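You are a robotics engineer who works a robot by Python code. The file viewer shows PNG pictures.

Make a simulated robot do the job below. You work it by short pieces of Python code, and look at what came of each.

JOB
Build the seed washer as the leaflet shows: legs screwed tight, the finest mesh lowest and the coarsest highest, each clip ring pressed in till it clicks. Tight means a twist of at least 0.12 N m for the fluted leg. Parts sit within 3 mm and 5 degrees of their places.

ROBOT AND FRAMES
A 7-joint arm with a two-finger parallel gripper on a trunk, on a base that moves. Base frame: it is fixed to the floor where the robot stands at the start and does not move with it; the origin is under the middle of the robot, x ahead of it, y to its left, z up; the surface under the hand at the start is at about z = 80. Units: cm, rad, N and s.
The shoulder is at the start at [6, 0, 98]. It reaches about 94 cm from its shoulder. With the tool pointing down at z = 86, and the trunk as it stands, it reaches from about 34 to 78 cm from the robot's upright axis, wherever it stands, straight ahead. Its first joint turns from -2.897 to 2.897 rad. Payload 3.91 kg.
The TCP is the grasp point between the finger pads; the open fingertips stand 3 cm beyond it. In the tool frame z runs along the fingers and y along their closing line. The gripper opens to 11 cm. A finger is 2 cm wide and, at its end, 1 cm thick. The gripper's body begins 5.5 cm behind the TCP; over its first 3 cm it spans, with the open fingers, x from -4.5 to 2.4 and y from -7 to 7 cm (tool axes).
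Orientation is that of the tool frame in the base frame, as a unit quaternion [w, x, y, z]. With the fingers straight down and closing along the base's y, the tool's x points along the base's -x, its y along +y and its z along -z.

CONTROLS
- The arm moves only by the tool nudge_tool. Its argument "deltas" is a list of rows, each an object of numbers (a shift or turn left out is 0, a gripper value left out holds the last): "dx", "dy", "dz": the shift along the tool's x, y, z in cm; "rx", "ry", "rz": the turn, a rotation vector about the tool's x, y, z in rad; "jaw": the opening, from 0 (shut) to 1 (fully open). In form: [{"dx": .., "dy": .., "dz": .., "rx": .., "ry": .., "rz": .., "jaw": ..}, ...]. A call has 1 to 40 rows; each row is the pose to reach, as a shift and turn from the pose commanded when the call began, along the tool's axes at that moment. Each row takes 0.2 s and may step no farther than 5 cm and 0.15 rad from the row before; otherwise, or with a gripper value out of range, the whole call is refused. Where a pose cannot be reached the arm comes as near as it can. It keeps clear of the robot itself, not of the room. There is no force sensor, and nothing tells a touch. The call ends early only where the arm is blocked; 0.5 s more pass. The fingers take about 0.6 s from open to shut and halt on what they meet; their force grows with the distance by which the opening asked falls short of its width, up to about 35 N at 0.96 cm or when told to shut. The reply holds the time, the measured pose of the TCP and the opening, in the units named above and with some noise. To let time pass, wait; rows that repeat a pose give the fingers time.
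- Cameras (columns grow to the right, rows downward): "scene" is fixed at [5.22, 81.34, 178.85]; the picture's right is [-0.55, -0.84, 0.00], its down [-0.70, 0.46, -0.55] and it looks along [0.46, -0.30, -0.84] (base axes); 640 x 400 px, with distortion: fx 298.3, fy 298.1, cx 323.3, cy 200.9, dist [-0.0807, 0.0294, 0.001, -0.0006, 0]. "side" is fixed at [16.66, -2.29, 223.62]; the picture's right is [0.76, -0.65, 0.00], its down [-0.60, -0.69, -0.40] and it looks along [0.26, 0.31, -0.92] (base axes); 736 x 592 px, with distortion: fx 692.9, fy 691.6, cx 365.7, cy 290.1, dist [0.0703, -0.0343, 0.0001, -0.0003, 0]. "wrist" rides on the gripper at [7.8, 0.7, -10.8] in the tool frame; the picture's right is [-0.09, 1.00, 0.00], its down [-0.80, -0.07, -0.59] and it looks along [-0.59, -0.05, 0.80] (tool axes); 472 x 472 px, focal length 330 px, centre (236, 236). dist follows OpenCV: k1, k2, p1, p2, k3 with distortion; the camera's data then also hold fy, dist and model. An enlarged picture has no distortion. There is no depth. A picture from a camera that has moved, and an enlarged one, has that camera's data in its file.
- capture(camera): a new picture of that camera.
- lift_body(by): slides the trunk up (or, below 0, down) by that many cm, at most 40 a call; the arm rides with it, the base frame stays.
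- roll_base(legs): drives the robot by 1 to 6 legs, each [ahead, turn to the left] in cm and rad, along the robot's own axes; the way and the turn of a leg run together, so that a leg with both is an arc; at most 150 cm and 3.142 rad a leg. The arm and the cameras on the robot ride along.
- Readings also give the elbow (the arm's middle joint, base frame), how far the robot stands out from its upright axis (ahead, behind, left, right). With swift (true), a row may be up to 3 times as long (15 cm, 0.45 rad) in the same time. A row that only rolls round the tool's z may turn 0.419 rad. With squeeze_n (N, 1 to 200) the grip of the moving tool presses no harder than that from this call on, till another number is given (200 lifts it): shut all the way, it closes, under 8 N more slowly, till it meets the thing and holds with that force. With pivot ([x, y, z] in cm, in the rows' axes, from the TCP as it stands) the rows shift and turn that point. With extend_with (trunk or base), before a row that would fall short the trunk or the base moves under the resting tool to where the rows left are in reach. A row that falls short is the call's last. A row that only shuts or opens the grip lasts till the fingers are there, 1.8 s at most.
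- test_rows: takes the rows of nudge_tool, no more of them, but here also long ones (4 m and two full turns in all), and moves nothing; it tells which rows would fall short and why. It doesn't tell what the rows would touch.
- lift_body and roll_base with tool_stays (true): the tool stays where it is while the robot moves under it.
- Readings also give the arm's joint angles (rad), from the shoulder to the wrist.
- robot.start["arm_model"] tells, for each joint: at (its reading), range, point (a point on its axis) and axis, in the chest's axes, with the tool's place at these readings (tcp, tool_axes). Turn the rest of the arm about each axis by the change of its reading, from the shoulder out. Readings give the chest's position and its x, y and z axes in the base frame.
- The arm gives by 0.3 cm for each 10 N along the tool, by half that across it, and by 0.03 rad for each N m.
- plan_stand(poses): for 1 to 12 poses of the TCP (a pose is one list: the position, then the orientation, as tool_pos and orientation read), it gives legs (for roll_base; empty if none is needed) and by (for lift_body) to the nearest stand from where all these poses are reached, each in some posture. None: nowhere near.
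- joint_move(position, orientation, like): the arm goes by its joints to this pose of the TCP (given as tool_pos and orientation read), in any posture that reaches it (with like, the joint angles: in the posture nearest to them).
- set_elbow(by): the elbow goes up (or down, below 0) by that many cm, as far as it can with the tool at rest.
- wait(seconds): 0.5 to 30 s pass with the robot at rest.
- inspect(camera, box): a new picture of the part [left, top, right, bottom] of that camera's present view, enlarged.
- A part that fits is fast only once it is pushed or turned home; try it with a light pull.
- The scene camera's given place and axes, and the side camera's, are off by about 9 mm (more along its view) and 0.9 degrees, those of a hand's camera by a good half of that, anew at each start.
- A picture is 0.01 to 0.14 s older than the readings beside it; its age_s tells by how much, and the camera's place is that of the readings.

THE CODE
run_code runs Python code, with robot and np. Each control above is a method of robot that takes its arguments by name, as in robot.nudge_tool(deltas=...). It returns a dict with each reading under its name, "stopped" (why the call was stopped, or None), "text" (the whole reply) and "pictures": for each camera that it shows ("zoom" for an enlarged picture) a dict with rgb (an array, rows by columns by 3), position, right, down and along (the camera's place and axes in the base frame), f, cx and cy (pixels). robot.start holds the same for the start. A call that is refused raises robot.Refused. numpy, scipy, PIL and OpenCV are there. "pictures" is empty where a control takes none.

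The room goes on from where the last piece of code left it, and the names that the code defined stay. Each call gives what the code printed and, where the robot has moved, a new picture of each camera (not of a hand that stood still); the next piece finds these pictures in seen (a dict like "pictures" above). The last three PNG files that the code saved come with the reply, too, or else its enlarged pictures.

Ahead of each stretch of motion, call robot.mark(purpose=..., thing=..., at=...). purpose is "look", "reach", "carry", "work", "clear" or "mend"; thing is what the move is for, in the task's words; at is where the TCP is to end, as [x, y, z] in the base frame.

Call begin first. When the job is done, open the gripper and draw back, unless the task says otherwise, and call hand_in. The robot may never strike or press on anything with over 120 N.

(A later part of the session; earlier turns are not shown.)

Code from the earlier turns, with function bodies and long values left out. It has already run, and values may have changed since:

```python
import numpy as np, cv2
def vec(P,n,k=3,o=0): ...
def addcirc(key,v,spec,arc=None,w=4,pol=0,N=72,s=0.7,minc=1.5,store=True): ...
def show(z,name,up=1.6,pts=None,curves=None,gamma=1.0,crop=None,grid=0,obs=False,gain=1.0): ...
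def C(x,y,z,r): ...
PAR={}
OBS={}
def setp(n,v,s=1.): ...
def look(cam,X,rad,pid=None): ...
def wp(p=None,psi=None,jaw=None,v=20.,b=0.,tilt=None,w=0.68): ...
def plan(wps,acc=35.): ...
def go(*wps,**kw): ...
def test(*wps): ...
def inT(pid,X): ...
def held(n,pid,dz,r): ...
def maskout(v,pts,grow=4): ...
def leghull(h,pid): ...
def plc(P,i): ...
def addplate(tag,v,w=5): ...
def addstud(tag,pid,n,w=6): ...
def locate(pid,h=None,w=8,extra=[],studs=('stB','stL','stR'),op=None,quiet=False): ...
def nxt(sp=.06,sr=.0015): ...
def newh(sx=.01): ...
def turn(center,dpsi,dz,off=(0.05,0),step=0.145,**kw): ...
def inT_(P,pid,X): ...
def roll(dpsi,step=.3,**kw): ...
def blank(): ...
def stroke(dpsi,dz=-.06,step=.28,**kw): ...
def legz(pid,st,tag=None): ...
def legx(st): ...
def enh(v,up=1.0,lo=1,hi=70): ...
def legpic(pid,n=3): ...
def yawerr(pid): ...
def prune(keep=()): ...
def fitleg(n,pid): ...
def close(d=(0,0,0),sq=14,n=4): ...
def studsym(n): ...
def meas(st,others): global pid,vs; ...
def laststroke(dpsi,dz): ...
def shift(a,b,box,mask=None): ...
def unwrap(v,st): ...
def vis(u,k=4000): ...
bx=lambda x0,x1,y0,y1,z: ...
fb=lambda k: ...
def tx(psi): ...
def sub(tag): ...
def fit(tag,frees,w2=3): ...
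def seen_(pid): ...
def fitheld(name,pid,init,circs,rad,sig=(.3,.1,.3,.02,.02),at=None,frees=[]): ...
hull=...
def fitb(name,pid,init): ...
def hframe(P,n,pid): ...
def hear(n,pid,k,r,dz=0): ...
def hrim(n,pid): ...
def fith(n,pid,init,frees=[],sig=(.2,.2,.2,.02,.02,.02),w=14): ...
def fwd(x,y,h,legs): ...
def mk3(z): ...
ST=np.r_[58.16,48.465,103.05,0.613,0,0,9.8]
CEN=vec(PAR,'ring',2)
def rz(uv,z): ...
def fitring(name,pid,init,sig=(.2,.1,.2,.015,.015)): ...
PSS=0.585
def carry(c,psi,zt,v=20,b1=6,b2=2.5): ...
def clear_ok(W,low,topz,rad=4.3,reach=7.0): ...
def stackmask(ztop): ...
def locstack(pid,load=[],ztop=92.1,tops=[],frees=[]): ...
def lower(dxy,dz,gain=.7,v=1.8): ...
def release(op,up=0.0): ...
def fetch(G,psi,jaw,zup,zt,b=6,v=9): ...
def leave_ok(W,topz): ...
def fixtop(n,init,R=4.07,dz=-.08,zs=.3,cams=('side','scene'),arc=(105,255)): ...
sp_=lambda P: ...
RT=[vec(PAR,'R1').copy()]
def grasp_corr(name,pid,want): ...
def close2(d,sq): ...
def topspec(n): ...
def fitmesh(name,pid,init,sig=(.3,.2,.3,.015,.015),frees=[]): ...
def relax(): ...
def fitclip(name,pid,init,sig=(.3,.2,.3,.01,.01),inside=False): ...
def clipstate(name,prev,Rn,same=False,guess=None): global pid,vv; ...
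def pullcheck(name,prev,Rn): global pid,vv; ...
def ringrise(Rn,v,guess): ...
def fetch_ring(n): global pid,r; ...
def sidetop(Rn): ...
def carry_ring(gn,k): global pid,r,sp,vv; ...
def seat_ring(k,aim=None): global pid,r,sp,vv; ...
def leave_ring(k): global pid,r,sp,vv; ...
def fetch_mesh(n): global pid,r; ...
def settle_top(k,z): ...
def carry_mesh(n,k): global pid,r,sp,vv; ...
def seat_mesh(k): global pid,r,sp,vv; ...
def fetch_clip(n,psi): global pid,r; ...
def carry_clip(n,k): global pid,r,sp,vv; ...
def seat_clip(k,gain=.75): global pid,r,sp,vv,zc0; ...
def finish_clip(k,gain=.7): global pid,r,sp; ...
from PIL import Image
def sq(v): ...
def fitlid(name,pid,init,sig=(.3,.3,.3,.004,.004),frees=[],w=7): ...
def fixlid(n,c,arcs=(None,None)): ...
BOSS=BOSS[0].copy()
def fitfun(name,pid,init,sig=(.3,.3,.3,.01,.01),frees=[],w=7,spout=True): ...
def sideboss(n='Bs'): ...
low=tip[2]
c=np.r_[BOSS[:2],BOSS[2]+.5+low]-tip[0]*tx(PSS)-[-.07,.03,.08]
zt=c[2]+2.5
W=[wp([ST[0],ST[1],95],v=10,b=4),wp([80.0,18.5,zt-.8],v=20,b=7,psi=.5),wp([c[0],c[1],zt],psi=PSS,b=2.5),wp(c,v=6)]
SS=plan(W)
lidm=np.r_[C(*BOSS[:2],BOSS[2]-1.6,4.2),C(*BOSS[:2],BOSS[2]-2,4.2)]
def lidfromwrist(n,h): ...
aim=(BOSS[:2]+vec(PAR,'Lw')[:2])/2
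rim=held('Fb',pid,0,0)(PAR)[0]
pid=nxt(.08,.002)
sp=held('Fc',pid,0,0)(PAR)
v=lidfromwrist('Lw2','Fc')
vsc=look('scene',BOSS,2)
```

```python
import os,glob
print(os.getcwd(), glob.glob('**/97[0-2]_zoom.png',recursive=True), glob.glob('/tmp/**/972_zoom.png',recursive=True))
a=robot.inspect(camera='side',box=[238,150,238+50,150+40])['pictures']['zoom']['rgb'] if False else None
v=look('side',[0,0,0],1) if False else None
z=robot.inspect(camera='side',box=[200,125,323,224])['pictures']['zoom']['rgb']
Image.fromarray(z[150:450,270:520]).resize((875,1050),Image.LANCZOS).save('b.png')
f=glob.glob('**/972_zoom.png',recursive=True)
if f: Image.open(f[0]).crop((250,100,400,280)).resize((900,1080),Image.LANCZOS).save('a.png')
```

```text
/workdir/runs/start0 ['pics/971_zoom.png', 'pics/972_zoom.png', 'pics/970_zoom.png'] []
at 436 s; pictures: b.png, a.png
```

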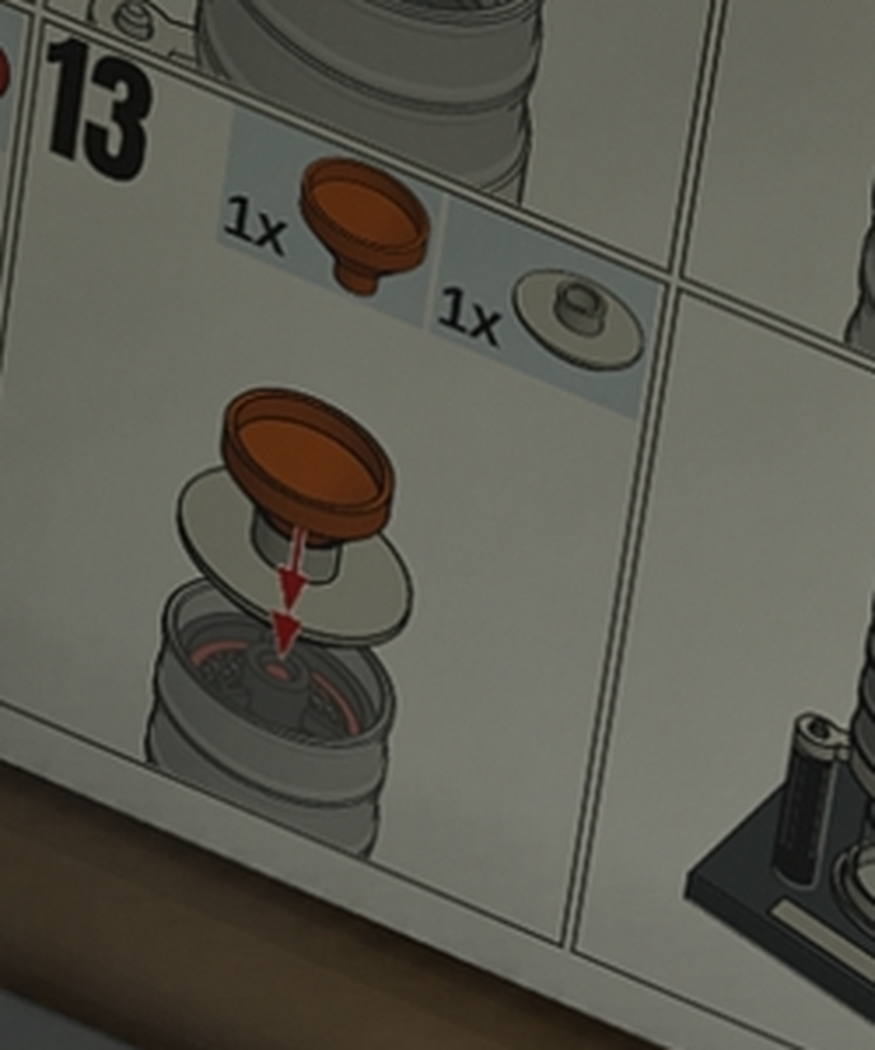

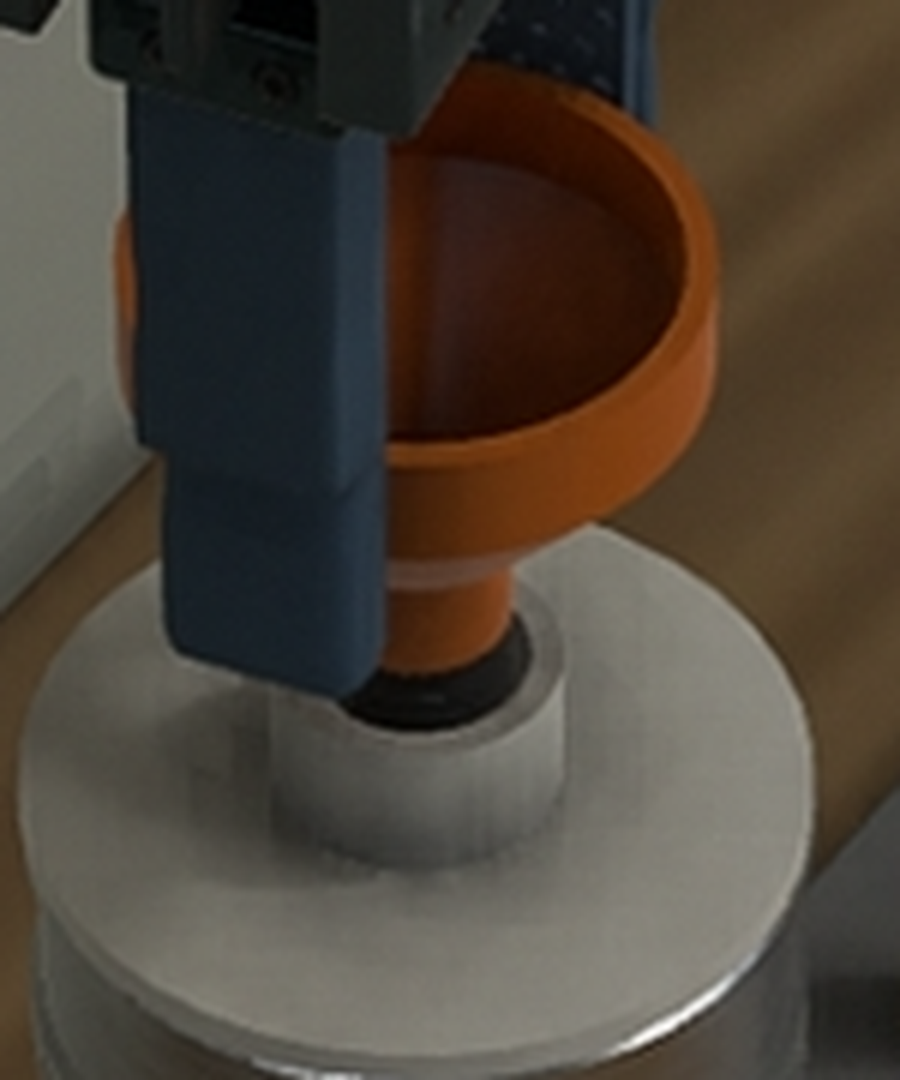

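```python
END=np.r_[ST[:2]+13*tx(PSS)*(-1 if tx(PSS)[0]>0 else 1)[:2] if False else ST[:2]-14*np.array([np.cos(.33),np.sin(.33)]),120.]
robot.mark(purpose='clear',thing='funnel',at=list(END))
r=release(7.8,.35)
pid=nxt(.08,.002); v2=fitfun('Fd',pid,vec(PAR,'Fc',5),sig=(.1,.1,.1,.015,.015),w=6,spout=False)
vs=locstack(pid,[hull('Fd',pid,3.0,0,-1.25),lidm],ztop=RT[-1][2])
sp=held('Fd',pid,0,0)(PAR); print('rim',sp[0],sp[2][:,2],'over boss',sp[0][2]-BOSS[2],'off axis',sp[0][:2]-CEN)
v=lidfromwrist('Lw3','Fd')
if np.linalg.norm(sp[0][:2]-CEN)<.2 and sp[2][2,2]>.9995 and abs(sp[0][2]-BOSS[2]-2.95)<.12:
    W=[wp([ST[0],ST[1],116.5],v=12,b=2.5),wp(END,jaw=11,v=16)]
    assert 'every row' in test(*W) and leave_ok(W,sp[0][2])
    r=go(*W)
    vsd=look('side',np.r_[CEN,97],9); vsc=look('scene',np.r_[CEN,95],14)
```

```text
t=437.0 cmd [ 71.37   37.214 109.049   0.585] err [-0.12   0.086 -0.019] rot(mrad) [ 2.5 -1.3 -2.9] open 7.8 q [-0.178, 0.583, -0.435, 1.354, 0.248, 1.255, -0.431] chest z 107.08
 in hand [-0.012 -0.056  0.877  0.002  0.003] []
 seen tool [ 71.286  37.228 109.175] vs cmd [-0.084  0.014  0.126] rot [ 3.1 -1.9 -2.5]
rim [ 71.329  37.19  108.297] [-0.  0.  1.] over boss 2.9529377498457308 off axis [ 0.018 -0.   ]
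 lid by wrist camera [ 71.31   37.248 103.702]
10 rows: every row is in reach
fingertips over the stack 4.71
t=439.4 cmd [ 58.126  32.677 120.      0.585] err [-0.186  0.063  0.01 ] rot(mrad) [ 2.3 -7.7 -0.9] open 10.92 q [-0.302, 0.131, -0.445, 1.669, 0.056, 1.347, -0.312] chest z 107.09
at 439 s; pictures: scene, wrist, side, 990_zoom.png, 993_zoom.png, 994_zoom.png
```

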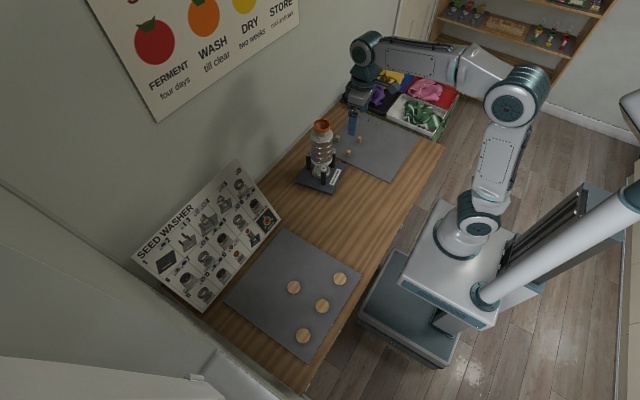

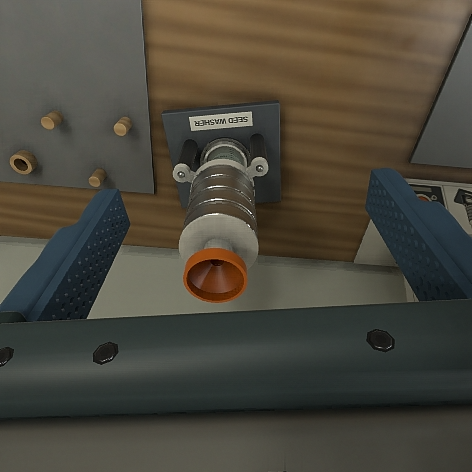

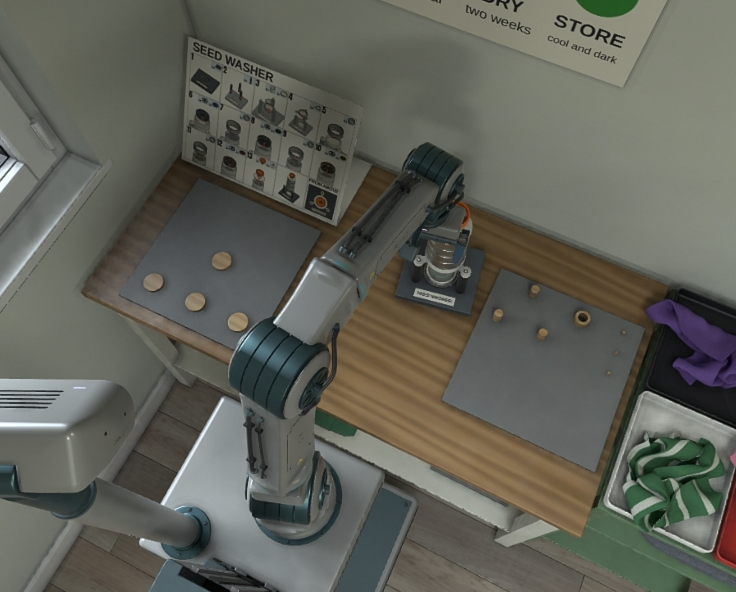

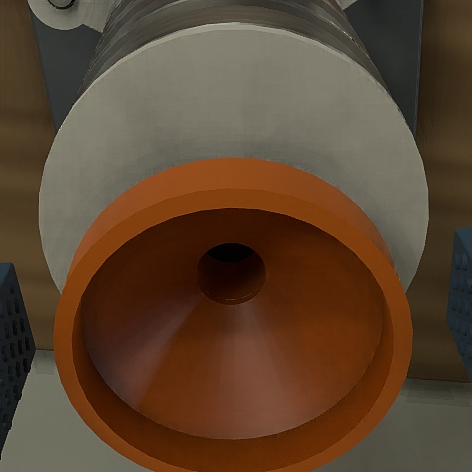

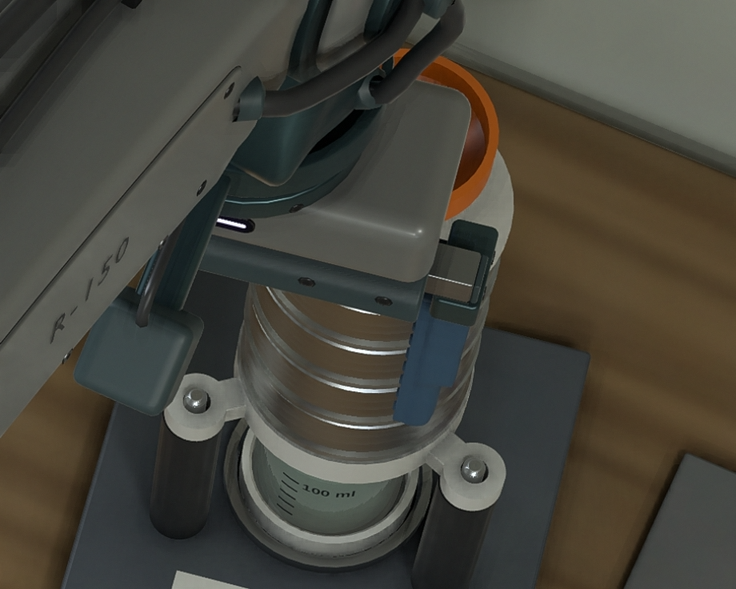

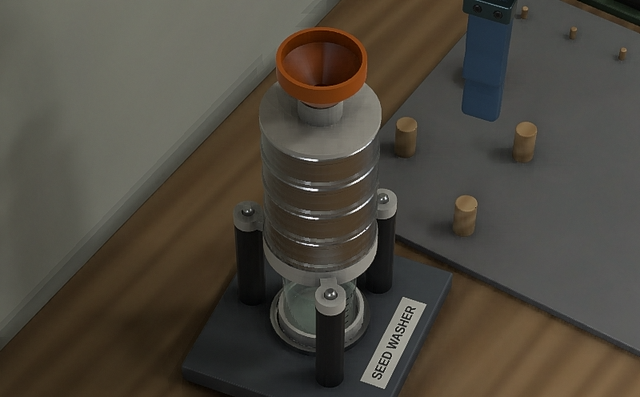

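```python
pid=nxt()
z=robot.inspect(camera='wrist',box=[110,90,330,310])['pictures']['zoom']['rgb']
Image.fromarray(z).resize((900,900),Image.LANCZOS).save('a.png')
l=robot.inspect(camera='side',box=[160,32,396,222])['pictures']['zoom']['rgb']
Image.fromarray(l).resize((1250,1005),Image.LANCZOS).save('b.png')
s0=robot.start['pictures']['side']['rgb']; s1=robot.capture(camera='side')['pictures']['side']['rgb']
Image.fromarray(np.hstack([s0,s1])).save('c.png')
v=fitfun('Fe',pid,[*inT(pid,sp[0]),0,0],sig=(.3,.3,.3,.02,.02),w=6,spout=False); e=held('Fe',pid,0,0)(PAR); print(e[0],e[2][:,2])
```

```text
in hand [-13.557  -3.537  11.901  -0.003   0.007] []
[ 71.291  37.292 108.221] [-0.    -0.001  1.   ]
at 439 s; pictures: a.png, b.png, c.png
```

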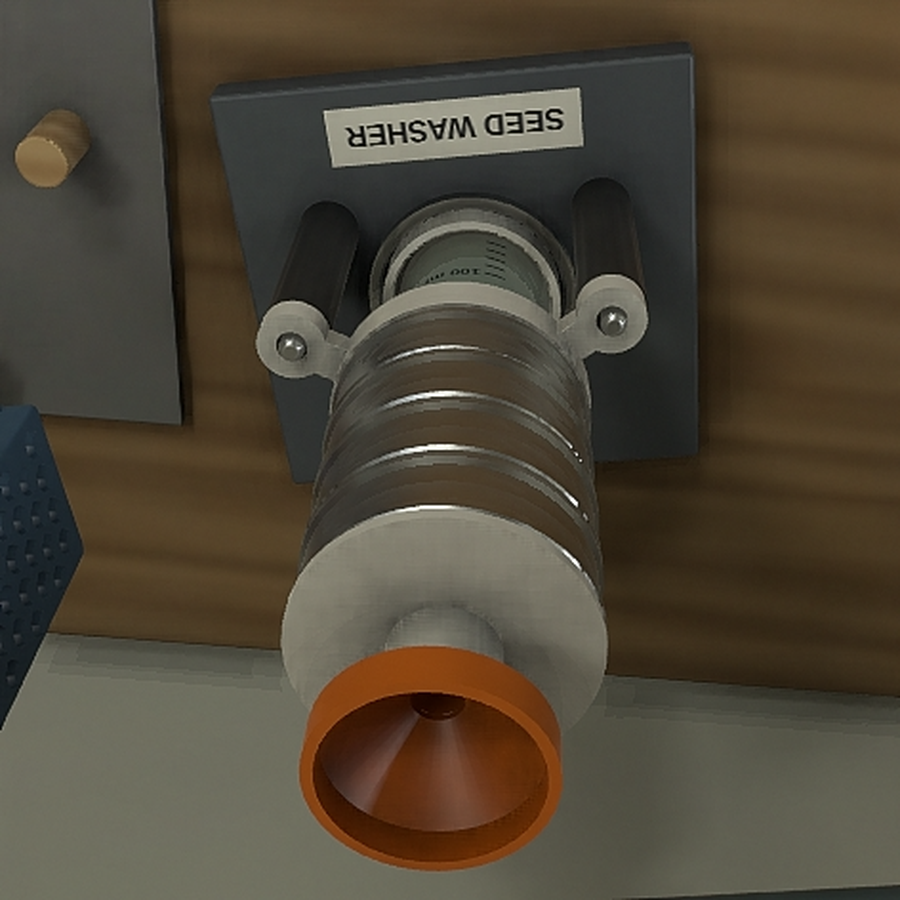

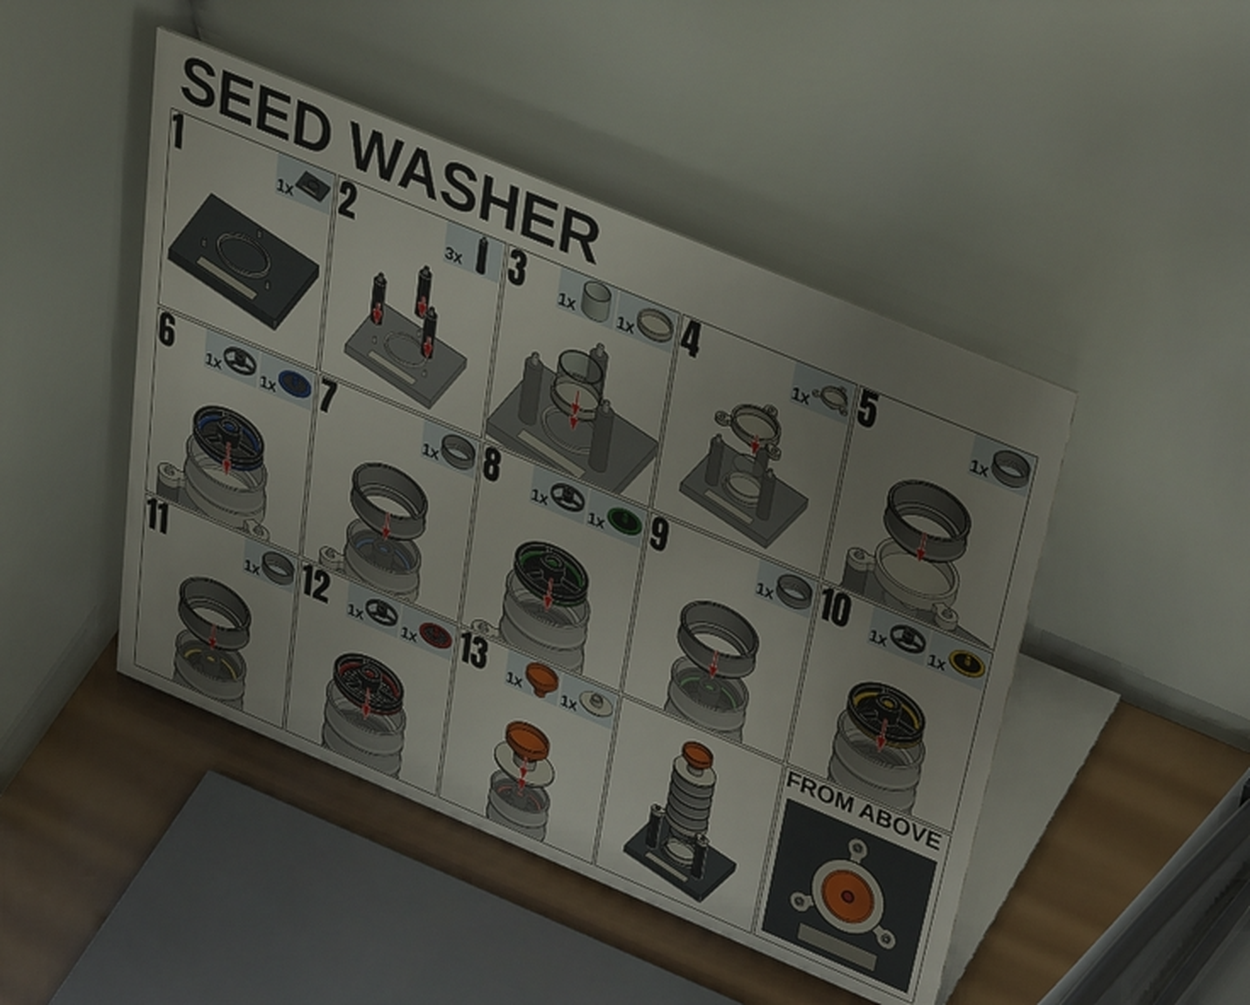

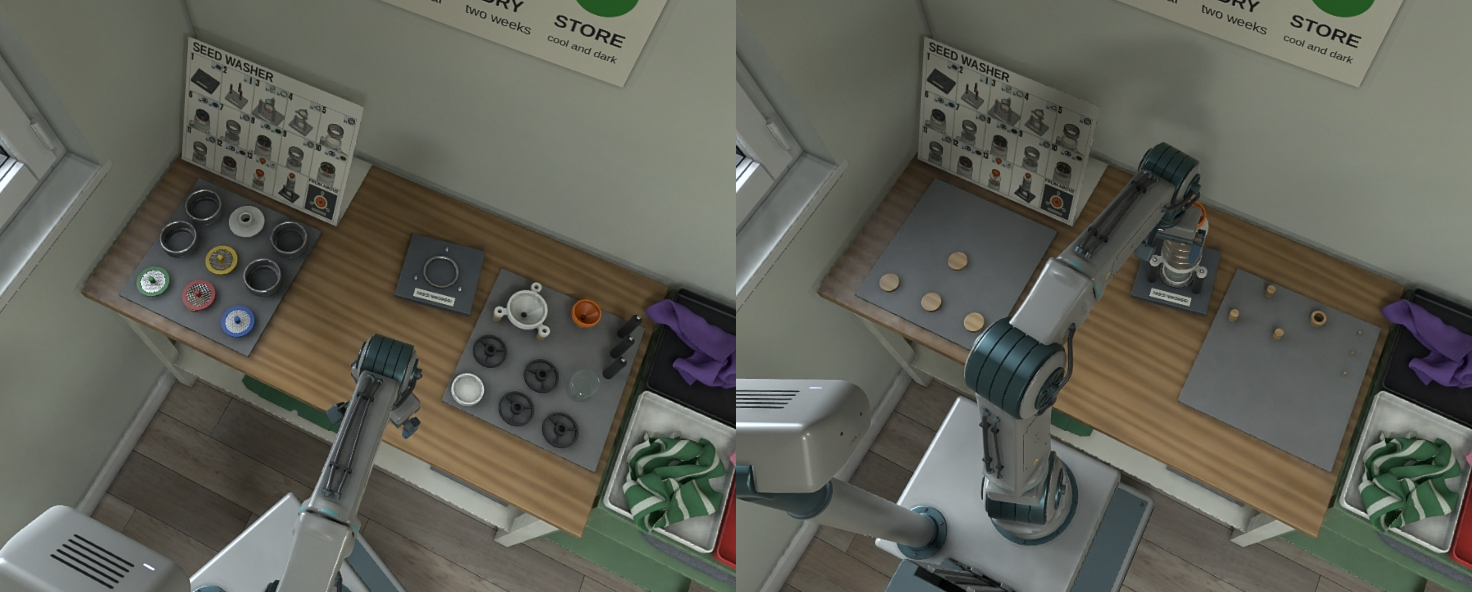

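Request:
hand_in()

```text
Handed in.
```

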